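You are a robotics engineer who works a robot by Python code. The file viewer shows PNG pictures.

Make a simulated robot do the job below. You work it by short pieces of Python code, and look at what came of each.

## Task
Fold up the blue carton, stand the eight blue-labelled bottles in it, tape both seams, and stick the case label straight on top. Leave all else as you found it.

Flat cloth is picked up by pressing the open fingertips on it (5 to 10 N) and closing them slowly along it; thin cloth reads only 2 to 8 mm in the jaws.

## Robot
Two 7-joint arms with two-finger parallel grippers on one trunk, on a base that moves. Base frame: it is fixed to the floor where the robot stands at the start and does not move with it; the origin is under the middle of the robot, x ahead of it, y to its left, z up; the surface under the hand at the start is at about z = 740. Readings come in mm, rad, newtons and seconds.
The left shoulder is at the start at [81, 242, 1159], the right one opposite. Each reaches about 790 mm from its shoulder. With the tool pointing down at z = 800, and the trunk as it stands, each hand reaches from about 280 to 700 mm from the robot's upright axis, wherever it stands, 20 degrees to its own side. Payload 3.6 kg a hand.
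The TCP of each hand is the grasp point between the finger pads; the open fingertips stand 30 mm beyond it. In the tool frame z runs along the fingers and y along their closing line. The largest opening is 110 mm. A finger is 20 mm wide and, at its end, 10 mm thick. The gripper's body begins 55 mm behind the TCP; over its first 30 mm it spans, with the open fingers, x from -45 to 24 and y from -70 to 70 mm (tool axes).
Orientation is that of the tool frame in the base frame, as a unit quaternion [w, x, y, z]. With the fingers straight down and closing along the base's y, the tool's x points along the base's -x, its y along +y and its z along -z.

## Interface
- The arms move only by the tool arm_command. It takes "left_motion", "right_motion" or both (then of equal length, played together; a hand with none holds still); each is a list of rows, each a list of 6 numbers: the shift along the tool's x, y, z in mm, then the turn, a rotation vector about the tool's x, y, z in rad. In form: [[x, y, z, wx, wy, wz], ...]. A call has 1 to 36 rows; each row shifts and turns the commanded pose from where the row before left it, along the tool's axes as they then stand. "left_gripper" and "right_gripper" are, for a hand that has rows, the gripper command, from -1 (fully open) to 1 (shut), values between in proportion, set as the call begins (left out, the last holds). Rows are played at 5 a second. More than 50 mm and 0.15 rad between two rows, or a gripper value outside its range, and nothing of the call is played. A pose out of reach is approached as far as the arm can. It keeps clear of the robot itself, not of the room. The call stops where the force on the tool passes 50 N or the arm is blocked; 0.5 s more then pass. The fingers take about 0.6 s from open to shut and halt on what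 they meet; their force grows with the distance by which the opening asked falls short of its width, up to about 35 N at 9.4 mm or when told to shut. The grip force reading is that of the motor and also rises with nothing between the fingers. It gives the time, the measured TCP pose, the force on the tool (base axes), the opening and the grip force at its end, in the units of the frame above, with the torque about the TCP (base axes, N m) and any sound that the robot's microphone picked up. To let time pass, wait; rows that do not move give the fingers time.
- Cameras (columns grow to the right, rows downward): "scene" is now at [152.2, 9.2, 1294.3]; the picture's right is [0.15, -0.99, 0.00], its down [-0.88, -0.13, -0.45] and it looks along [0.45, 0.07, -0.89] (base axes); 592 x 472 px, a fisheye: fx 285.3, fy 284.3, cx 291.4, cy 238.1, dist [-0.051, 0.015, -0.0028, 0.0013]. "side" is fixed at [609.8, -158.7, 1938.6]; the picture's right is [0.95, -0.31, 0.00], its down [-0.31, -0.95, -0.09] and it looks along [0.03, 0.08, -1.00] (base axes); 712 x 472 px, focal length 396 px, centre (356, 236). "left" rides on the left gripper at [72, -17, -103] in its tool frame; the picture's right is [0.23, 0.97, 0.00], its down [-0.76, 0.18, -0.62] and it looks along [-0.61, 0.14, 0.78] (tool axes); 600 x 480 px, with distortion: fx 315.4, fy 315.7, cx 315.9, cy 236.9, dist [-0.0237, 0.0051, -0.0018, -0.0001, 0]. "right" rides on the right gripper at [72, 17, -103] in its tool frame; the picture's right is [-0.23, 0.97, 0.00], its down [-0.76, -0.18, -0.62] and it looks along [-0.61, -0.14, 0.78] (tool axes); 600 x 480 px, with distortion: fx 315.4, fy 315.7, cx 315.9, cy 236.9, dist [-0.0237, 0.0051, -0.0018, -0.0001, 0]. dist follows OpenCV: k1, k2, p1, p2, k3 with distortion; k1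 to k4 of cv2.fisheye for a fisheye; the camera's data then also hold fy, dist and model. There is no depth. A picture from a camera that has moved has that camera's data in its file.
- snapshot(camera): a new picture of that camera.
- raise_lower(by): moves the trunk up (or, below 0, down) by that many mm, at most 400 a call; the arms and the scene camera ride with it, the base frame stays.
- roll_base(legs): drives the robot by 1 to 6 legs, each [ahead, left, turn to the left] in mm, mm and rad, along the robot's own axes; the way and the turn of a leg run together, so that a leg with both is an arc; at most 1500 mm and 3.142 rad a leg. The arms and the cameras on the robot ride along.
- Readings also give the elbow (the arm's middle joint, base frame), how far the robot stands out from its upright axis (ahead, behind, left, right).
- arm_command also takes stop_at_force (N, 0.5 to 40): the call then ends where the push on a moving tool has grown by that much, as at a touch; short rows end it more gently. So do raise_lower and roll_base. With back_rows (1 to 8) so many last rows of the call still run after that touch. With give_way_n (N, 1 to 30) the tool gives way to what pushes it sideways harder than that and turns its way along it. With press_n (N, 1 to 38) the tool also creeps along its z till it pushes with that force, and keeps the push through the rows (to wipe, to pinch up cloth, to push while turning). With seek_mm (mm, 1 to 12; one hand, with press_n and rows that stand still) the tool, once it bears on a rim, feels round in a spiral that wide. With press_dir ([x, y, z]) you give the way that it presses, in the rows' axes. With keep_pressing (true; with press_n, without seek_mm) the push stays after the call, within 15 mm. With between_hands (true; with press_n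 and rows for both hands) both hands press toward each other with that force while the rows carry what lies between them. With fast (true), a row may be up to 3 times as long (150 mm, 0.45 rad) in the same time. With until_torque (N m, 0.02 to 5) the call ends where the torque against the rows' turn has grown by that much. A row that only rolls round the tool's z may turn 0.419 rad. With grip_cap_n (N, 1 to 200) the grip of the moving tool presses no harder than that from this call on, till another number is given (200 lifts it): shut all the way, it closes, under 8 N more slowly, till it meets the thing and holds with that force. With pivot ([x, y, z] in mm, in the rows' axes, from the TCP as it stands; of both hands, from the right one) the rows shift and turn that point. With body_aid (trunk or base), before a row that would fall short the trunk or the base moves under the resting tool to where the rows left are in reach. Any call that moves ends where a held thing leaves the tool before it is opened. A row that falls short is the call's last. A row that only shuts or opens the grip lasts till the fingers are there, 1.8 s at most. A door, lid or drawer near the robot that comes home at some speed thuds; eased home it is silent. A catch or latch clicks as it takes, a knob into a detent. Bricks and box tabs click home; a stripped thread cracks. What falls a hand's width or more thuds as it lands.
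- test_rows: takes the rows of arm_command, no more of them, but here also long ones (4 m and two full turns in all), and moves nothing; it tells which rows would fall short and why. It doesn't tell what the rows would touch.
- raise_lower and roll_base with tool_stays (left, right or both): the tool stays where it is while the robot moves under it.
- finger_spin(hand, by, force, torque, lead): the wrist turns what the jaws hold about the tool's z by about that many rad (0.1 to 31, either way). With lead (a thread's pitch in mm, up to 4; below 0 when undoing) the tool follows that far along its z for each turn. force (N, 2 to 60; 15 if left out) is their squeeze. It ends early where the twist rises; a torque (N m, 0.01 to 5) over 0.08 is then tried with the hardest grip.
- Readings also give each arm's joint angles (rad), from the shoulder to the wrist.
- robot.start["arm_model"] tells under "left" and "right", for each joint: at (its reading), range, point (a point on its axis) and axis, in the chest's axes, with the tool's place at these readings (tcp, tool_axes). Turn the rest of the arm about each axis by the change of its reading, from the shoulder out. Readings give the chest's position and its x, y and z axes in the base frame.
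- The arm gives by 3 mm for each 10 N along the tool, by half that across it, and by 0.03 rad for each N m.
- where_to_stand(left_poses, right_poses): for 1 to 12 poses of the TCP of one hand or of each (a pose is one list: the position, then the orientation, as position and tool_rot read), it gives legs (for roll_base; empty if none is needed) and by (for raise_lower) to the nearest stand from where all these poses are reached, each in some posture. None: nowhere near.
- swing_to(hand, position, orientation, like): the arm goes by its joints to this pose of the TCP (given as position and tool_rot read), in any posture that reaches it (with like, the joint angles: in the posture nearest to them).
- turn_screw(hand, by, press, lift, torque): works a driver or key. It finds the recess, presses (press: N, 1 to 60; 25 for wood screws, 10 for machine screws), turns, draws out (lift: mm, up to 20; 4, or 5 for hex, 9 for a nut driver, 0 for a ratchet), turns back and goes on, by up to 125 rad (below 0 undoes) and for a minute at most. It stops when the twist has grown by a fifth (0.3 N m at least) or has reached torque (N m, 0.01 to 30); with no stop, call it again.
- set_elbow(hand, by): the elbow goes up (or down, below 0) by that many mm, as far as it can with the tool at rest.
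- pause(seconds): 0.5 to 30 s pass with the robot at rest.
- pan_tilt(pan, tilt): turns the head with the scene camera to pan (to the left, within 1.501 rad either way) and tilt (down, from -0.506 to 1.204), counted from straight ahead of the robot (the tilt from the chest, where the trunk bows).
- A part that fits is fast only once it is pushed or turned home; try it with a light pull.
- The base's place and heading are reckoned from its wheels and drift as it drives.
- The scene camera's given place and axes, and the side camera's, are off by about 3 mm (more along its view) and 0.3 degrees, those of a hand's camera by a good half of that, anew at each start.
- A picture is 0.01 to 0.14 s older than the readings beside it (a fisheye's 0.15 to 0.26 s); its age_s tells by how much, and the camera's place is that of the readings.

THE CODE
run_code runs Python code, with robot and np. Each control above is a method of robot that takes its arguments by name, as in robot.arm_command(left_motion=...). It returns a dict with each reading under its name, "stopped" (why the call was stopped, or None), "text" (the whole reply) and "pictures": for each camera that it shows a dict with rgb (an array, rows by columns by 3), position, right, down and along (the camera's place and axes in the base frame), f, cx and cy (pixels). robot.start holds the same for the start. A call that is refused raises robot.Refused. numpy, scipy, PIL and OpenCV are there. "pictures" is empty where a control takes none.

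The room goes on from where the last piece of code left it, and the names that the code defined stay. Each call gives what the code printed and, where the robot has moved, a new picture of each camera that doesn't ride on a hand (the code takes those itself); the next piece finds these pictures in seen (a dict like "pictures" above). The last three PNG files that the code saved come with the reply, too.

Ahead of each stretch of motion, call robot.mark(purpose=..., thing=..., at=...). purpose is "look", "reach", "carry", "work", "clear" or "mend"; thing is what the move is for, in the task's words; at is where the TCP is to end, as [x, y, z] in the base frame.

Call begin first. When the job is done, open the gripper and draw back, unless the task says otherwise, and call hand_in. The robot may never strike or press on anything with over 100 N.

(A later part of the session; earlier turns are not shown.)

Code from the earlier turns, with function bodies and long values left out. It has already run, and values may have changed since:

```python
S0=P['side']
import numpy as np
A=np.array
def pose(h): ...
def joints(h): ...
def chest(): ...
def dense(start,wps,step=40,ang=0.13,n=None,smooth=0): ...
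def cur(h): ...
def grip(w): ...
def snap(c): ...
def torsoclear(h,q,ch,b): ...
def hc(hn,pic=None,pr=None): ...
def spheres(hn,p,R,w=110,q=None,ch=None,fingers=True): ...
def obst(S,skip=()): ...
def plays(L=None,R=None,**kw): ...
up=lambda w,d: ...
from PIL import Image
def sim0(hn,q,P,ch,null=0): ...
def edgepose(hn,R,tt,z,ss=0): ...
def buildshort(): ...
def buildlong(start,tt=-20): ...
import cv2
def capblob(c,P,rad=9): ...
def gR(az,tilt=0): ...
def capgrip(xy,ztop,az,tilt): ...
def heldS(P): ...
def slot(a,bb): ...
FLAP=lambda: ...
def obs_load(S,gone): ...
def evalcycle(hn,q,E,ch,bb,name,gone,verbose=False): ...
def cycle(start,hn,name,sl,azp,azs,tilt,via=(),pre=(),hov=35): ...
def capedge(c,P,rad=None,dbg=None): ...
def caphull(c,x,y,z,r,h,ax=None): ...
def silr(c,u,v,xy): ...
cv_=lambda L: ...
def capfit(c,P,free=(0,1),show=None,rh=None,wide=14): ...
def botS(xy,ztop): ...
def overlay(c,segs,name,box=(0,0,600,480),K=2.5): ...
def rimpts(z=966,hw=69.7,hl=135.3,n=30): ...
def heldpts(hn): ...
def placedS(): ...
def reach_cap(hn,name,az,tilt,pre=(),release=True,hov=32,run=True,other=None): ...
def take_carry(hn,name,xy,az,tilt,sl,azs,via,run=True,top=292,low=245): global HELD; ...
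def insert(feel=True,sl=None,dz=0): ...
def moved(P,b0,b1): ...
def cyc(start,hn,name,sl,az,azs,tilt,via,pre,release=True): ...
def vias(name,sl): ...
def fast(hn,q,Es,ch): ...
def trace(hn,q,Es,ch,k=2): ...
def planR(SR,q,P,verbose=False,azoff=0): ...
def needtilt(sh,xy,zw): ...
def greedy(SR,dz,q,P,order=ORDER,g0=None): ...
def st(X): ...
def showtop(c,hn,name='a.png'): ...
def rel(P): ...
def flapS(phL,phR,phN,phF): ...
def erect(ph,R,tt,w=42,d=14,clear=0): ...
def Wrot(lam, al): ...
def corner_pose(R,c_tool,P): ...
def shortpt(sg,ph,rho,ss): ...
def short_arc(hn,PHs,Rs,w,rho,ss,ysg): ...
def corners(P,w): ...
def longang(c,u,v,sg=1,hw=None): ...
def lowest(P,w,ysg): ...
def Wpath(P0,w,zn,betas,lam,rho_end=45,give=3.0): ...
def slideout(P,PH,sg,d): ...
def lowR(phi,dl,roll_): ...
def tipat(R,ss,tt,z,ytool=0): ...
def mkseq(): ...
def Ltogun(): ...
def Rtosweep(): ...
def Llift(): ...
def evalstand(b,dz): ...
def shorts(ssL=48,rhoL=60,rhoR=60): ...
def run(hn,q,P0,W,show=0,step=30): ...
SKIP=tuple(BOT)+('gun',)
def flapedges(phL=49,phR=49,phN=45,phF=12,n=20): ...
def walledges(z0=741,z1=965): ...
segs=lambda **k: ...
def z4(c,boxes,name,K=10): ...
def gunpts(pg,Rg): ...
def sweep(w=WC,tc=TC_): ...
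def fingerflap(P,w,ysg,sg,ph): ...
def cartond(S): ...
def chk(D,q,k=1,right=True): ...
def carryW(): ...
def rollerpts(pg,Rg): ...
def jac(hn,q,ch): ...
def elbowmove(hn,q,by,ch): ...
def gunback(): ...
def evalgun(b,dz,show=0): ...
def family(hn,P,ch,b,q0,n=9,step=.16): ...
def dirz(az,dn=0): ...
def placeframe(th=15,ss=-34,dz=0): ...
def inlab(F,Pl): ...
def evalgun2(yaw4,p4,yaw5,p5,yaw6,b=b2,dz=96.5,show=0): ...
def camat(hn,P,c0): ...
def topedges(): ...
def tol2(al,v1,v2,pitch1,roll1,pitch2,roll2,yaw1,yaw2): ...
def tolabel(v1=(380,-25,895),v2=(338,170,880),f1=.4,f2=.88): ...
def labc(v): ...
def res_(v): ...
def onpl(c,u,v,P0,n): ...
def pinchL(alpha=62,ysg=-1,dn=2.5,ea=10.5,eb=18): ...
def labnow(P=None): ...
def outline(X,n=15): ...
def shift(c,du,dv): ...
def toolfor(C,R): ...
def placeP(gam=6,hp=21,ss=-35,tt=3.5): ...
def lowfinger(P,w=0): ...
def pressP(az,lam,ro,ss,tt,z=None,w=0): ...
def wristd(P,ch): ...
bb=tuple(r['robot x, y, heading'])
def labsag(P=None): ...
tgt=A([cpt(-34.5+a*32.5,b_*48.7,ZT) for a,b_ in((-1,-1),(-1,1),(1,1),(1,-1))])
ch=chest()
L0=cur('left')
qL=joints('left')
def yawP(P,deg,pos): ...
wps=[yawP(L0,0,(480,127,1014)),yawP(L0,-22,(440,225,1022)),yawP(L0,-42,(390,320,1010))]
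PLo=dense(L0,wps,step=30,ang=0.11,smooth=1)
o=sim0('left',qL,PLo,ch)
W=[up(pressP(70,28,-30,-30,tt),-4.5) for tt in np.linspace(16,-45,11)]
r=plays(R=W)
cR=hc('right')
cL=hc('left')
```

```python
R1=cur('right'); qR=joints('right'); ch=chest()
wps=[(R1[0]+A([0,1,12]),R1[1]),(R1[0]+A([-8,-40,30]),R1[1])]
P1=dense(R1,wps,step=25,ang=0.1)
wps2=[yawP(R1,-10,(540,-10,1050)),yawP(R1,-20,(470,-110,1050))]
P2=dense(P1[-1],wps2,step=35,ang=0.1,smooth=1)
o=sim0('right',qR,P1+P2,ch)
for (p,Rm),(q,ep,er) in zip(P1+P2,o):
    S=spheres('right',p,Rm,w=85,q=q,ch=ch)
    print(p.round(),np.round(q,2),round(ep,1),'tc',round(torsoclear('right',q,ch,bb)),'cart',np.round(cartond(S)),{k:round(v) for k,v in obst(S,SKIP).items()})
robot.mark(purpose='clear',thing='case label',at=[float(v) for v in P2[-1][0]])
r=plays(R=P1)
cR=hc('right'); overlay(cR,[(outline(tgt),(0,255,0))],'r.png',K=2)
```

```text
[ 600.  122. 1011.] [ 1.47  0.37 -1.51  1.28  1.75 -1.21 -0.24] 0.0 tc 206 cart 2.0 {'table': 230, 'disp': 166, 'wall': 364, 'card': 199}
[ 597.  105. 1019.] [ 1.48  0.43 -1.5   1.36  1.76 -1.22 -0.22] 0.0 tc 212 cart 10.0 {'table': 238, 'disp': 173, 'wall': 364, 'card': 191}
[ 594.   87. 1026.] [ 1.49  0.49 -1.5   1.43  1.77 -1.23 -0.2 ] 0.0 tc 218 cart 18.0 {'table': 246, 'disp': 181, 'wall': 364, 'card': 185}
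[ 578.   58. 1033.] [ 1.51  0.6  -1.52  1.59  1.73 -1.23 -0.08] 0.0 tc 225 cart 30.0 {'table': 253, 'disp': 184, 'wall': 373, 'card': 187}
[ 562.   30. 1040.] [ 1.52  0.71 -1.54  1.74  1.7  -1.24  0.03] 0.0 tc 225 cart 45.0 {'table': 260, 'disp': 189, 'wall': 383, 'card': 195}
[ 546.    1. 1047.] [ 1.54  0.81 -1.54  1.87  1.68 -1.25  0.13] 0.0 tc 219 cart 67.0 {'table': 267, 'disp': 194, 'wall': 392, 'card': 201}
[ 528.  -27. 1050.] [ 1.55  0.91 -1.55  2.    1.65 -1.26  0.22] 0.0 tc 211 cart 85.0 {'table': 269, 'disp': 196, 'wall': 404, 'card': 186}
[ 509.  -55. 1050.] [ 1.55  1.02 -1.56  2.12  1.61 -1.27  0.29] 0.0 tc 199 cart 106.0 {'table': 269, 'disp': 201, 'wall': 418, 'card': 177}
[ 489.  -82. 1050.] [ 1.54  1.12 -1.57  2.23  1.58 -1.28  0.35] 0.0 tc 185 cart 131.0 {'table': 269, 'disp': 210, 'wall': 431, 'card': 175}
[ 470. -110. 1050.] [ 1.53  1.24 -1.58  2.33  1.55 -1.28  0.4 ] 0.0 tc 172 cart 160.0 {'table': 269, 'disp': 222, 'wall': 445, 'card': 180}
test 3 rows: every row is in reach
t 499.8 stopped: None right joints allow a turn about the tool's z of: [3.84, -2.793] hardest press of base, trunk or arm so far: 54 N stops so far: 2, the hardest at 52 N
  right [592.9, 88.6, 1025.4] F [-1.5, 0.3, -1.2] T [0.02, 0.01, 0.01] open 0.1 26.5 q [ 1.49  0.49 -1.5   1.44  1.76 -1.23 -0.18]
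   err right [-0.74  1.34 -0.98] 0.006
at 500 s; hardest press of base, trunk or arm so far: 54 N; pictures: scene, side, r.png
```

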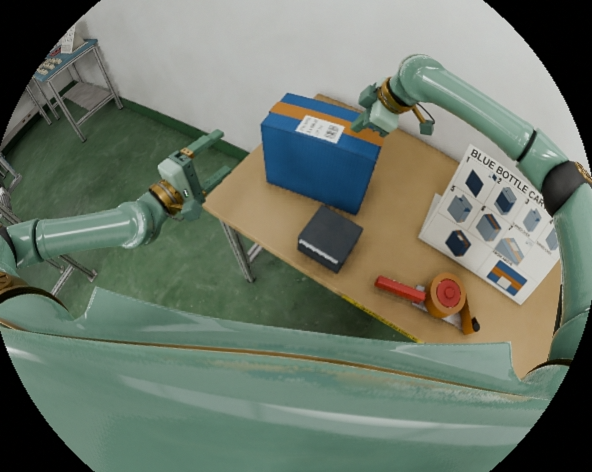

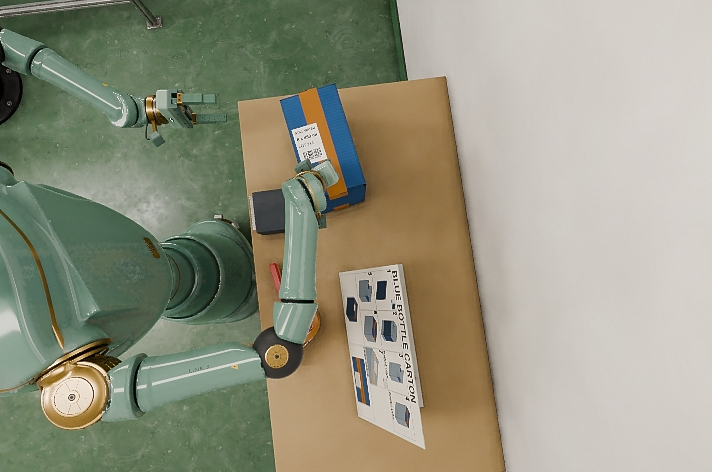

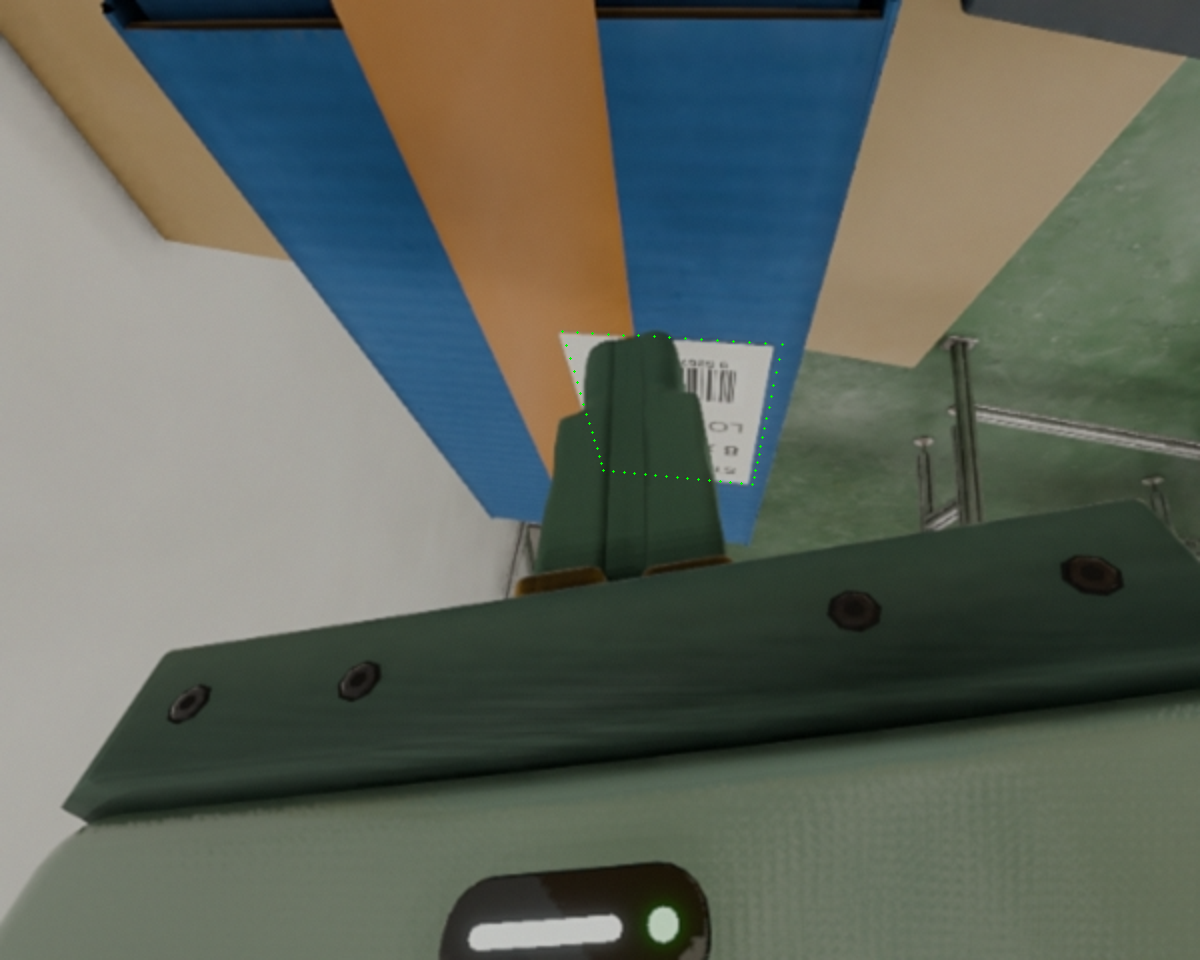

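```python
P2=dense(cur('right'),[yawP(R1,-8,(548,0,1045)),yawP(R1,-14,(500,-80,1045))],step=35,ang=0.1,smooth=1)
robot.mark(purpose='clear',thing='case label',at=[float(v) for v in P2[-1][0]])
r=plays(R=P2,rg=grip(85))
cR=hc('right'); overlay(cR,[],'r.png',K=2)
sd=snap('side'); s0=S0['side']['rgb'] if 'side' in S0 else S0['rgb']
box=(220,60,520,460)
a=Image.fromarray(s0).crop(box).resize((750,1000),Image.BICUBIC); b=Image.fromarray(sd['rgb']).crop(box).resize((750,1000),Image.BICUBIC)
im=Image.new('RGB',(1500,1000)); im.paste(a,(0,0)); im.paste(b,(750,0)); im.save('cmp.png')
s=snap('scene'); Image.fromarray(s['rgb']).crop((200,70,580,360)).resize((1330,1015),Image.BICUBIC).save('s.png')
```

```text
test 6 rows: every row is in reach
t 501.4 stopped: None right joints allow a turn about the tool's z of: [2.618, -3.142] hardest press of base, trunk or arm so far: 54 N stops so far: 2, the hardest at 52 N
  right [498.7, -78.3, 1043.2] F [0.5, -0.5, 0.1] T [-0.03, 0.01, -0.04] open 85.4 0.0 q [ 1.51  1.1  -1.55  2.18  1.6  -1.25  0.26]
   err right [-1.3  1.7 -1.8] 0.007
at 501 s; hardest press of base, trunk or arm so far: 54 N; pictures: scene, side, r.png, cmp.png, s.png
```

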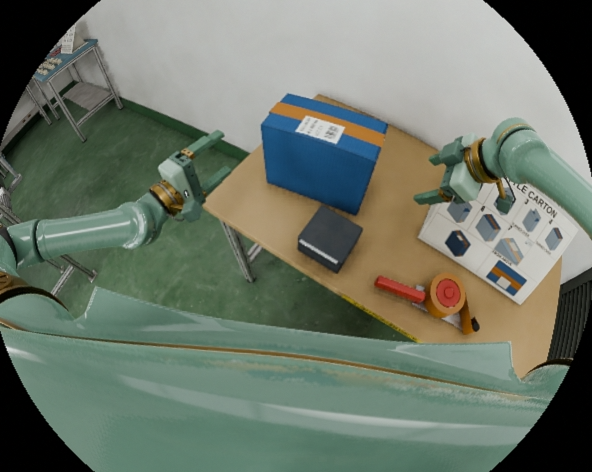

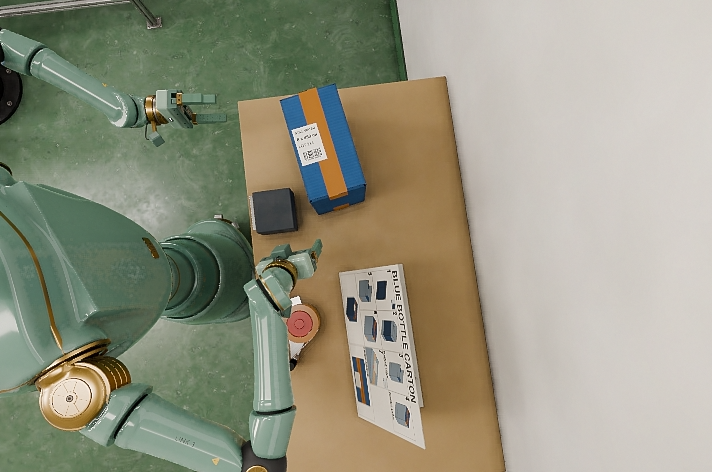

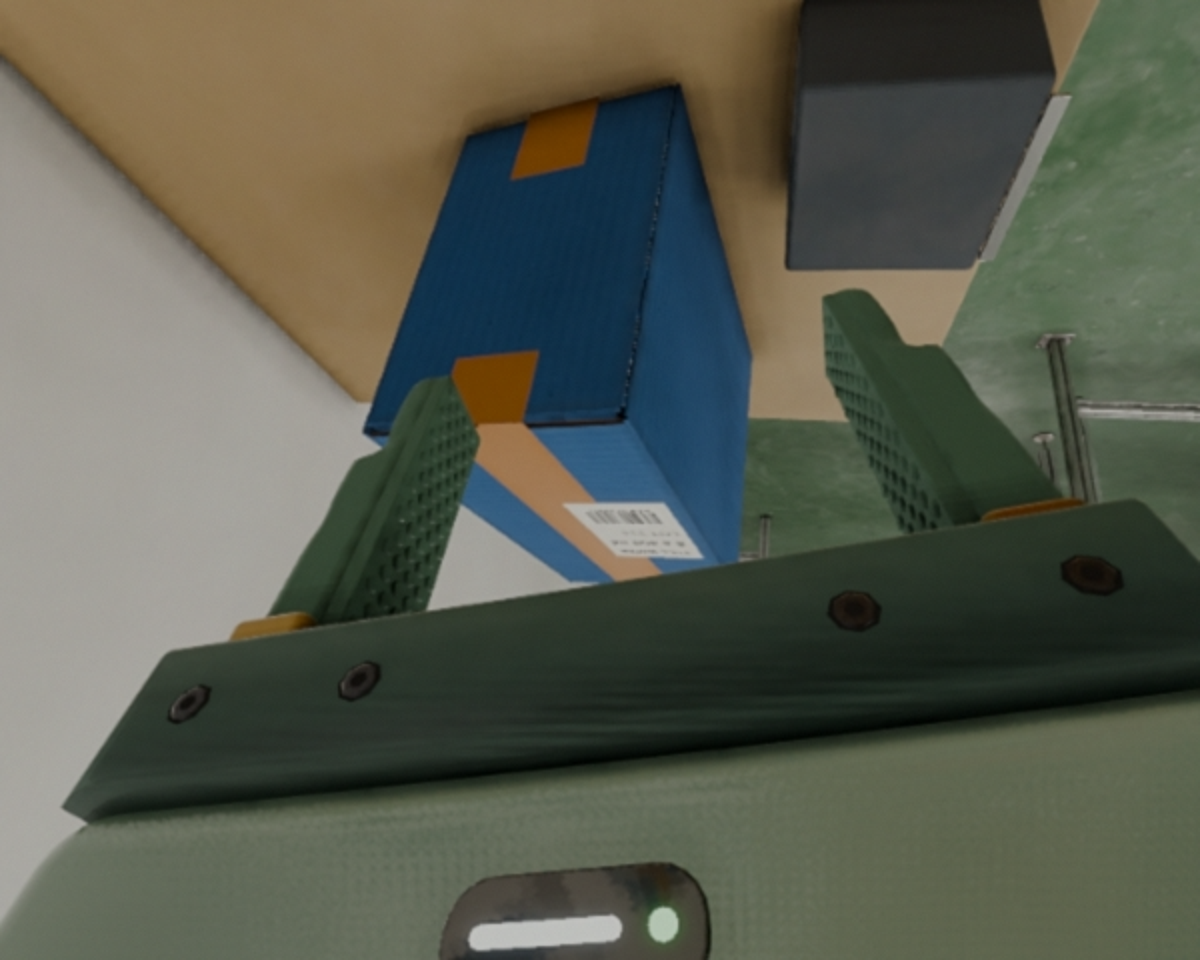

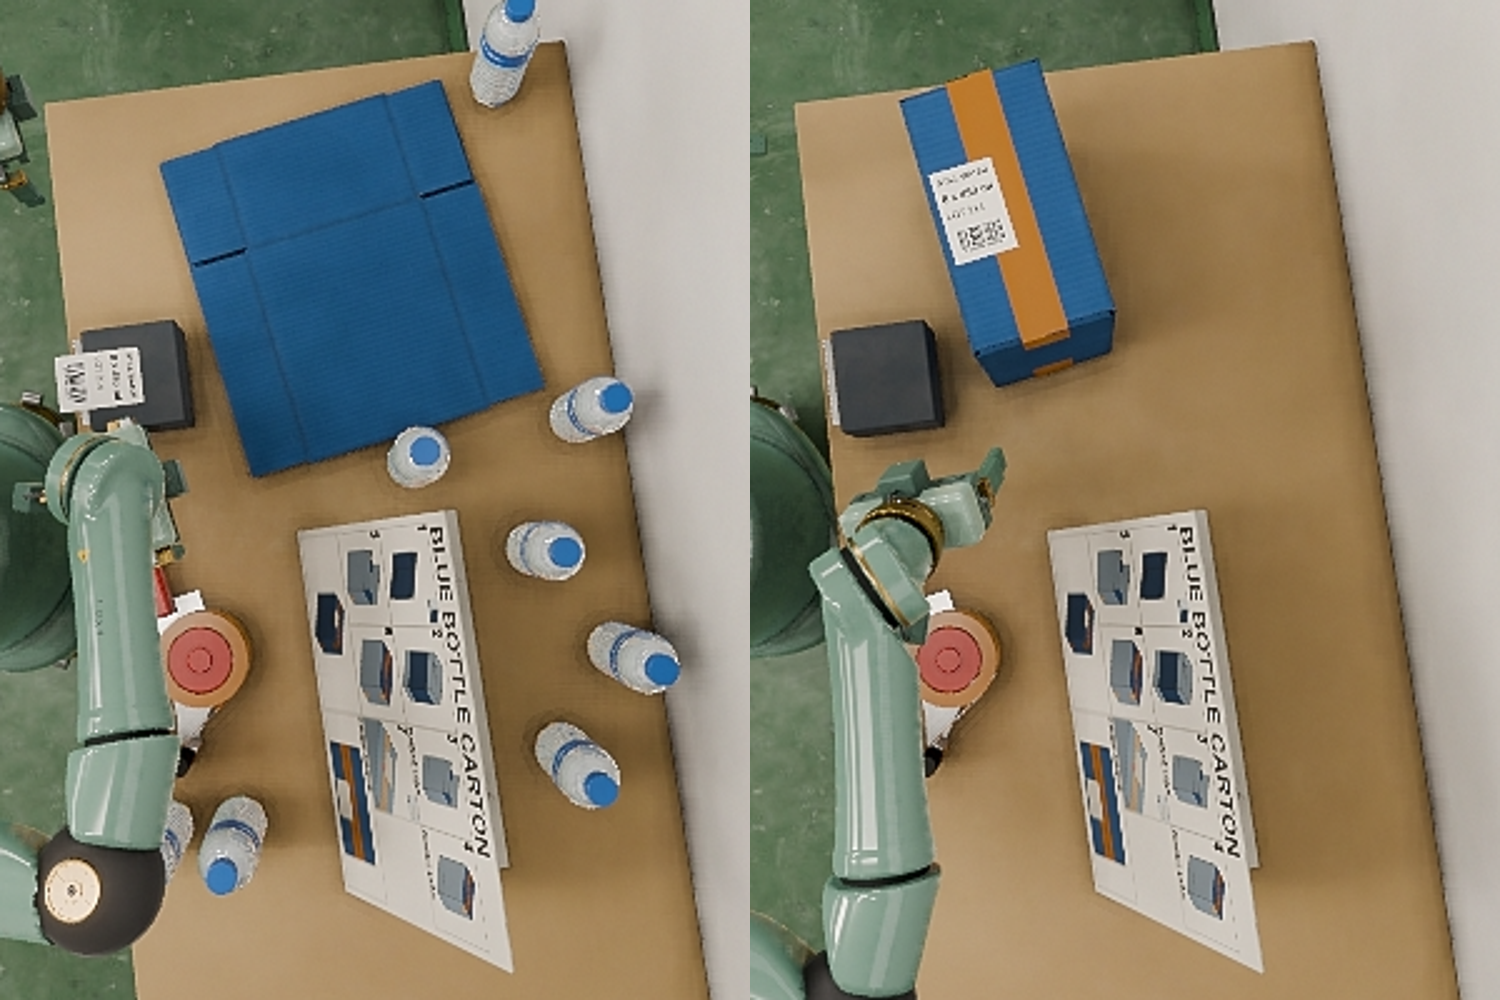

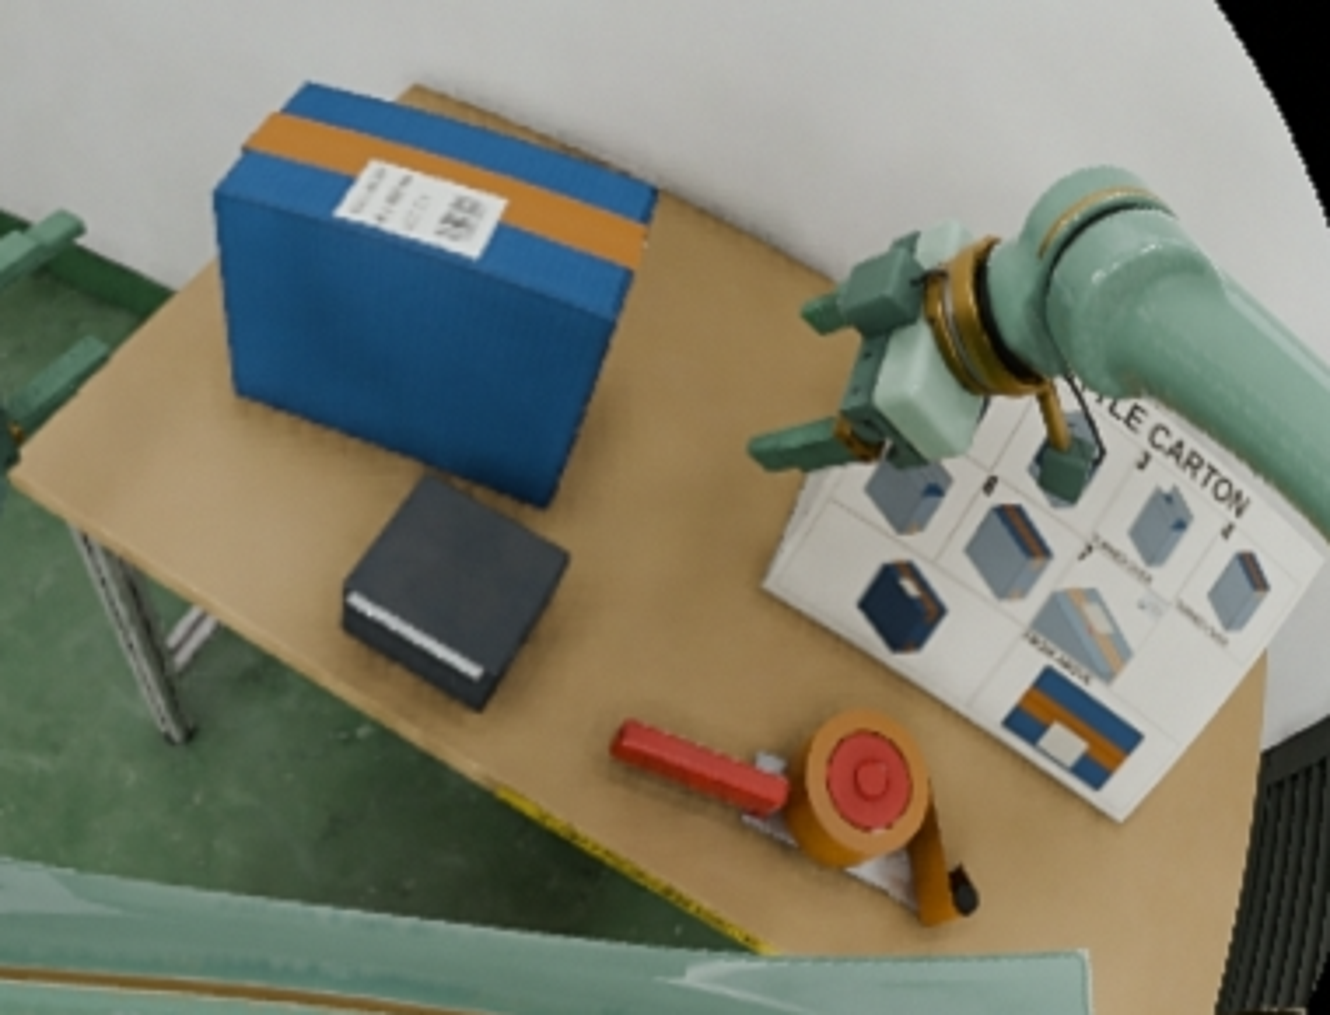

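```python
im=sd['rgb'].astype(float)
K=8; box=(270,75,380,225)
big=np.array(Image.fromarray(sd['rgb']).crop(box).resize(((box[2]-box[0])*K,(box[3]-box[1])*K),Image.BICUBIC)).astype(int)
def toplane(uv,z):
    d=((uv[:,0]-sd['cx'])/sd['f'])[:,None]*A(sd['right'])+((uv[:,1]-sd['cy'])/sd['f'])[:,None]*A(sd['down'])+A(sd['along'])
    p=A(sd['position']); return p+d*((z-p[2])/d[:,2])[:,None]
def biggest(m):
    cs,_=cv2.findContours(m.astype(np.uint8),cv2.RETR_EXTERNAL,cv2.CHAIN_APPROX_NONE); c=max(cs,key=cv2.contourArea)[:,0,:]
    return toplane((c+.5)/K-.5+A(box[:2]),968)[:,:2]
lab=biggest(big.min(2)>150)
print('label',cv2.minAreaRect(lab.astype(np.float32)))
org=(big[...,0]>150)&(big[...,2]<75)&(big[...,0]-big[...,1]>45)
tp=biggest(org); print('tape',cv2.minAreaRect(tp.astype(np.float32)))
Image.fromarray(big.astype(np.uint8)).save('top.png')
```

```text
label ((594.7991943359375, 179.97422790527344), (99.064697265625, 66.39737701416016), 89.45065307617188)
tape ((628.4920654296875, 175.21755981445312), (280.86358642578125, 44.04703903198242), 88.74606323242188)
at 501 s; hardest press of base, trunk or arm so far: 54 N; pictures: top.png
```

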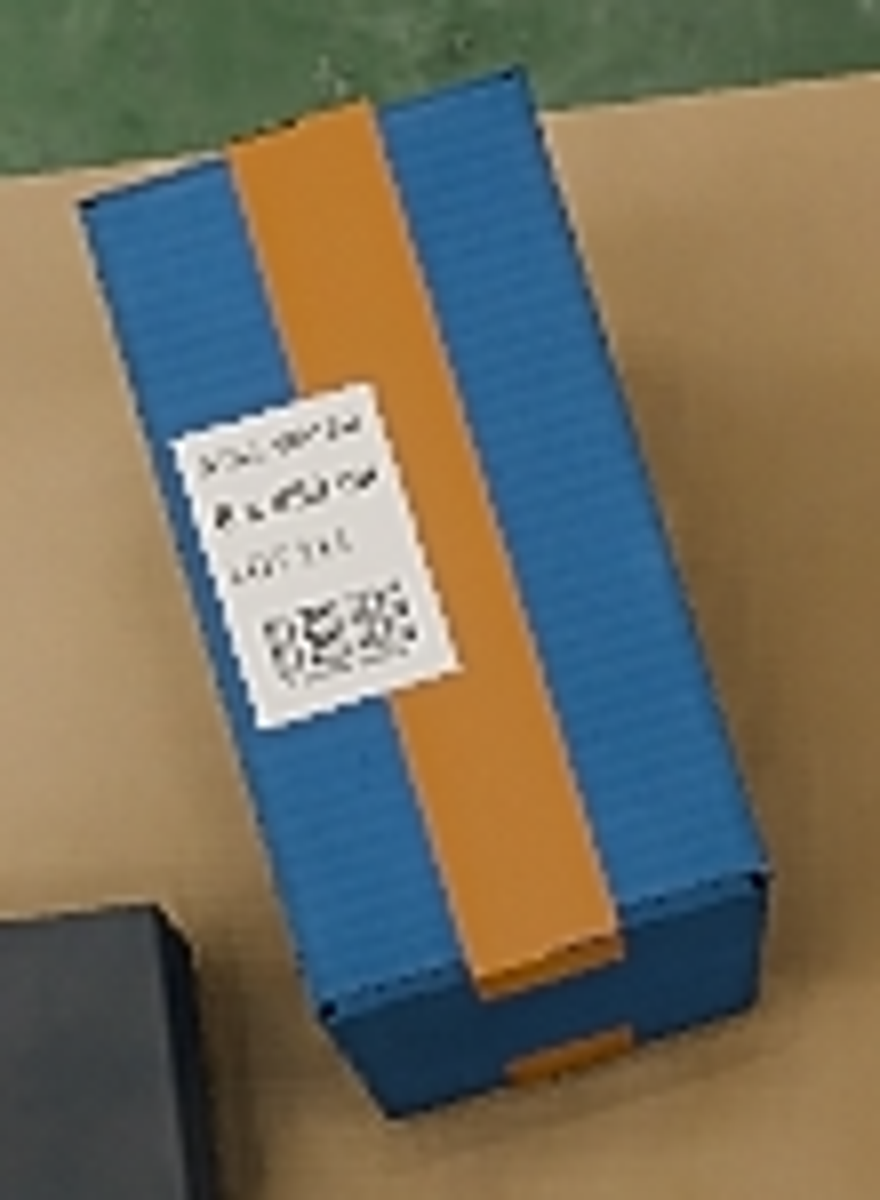

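Request:
hand_in()

```text
Handed in.
```

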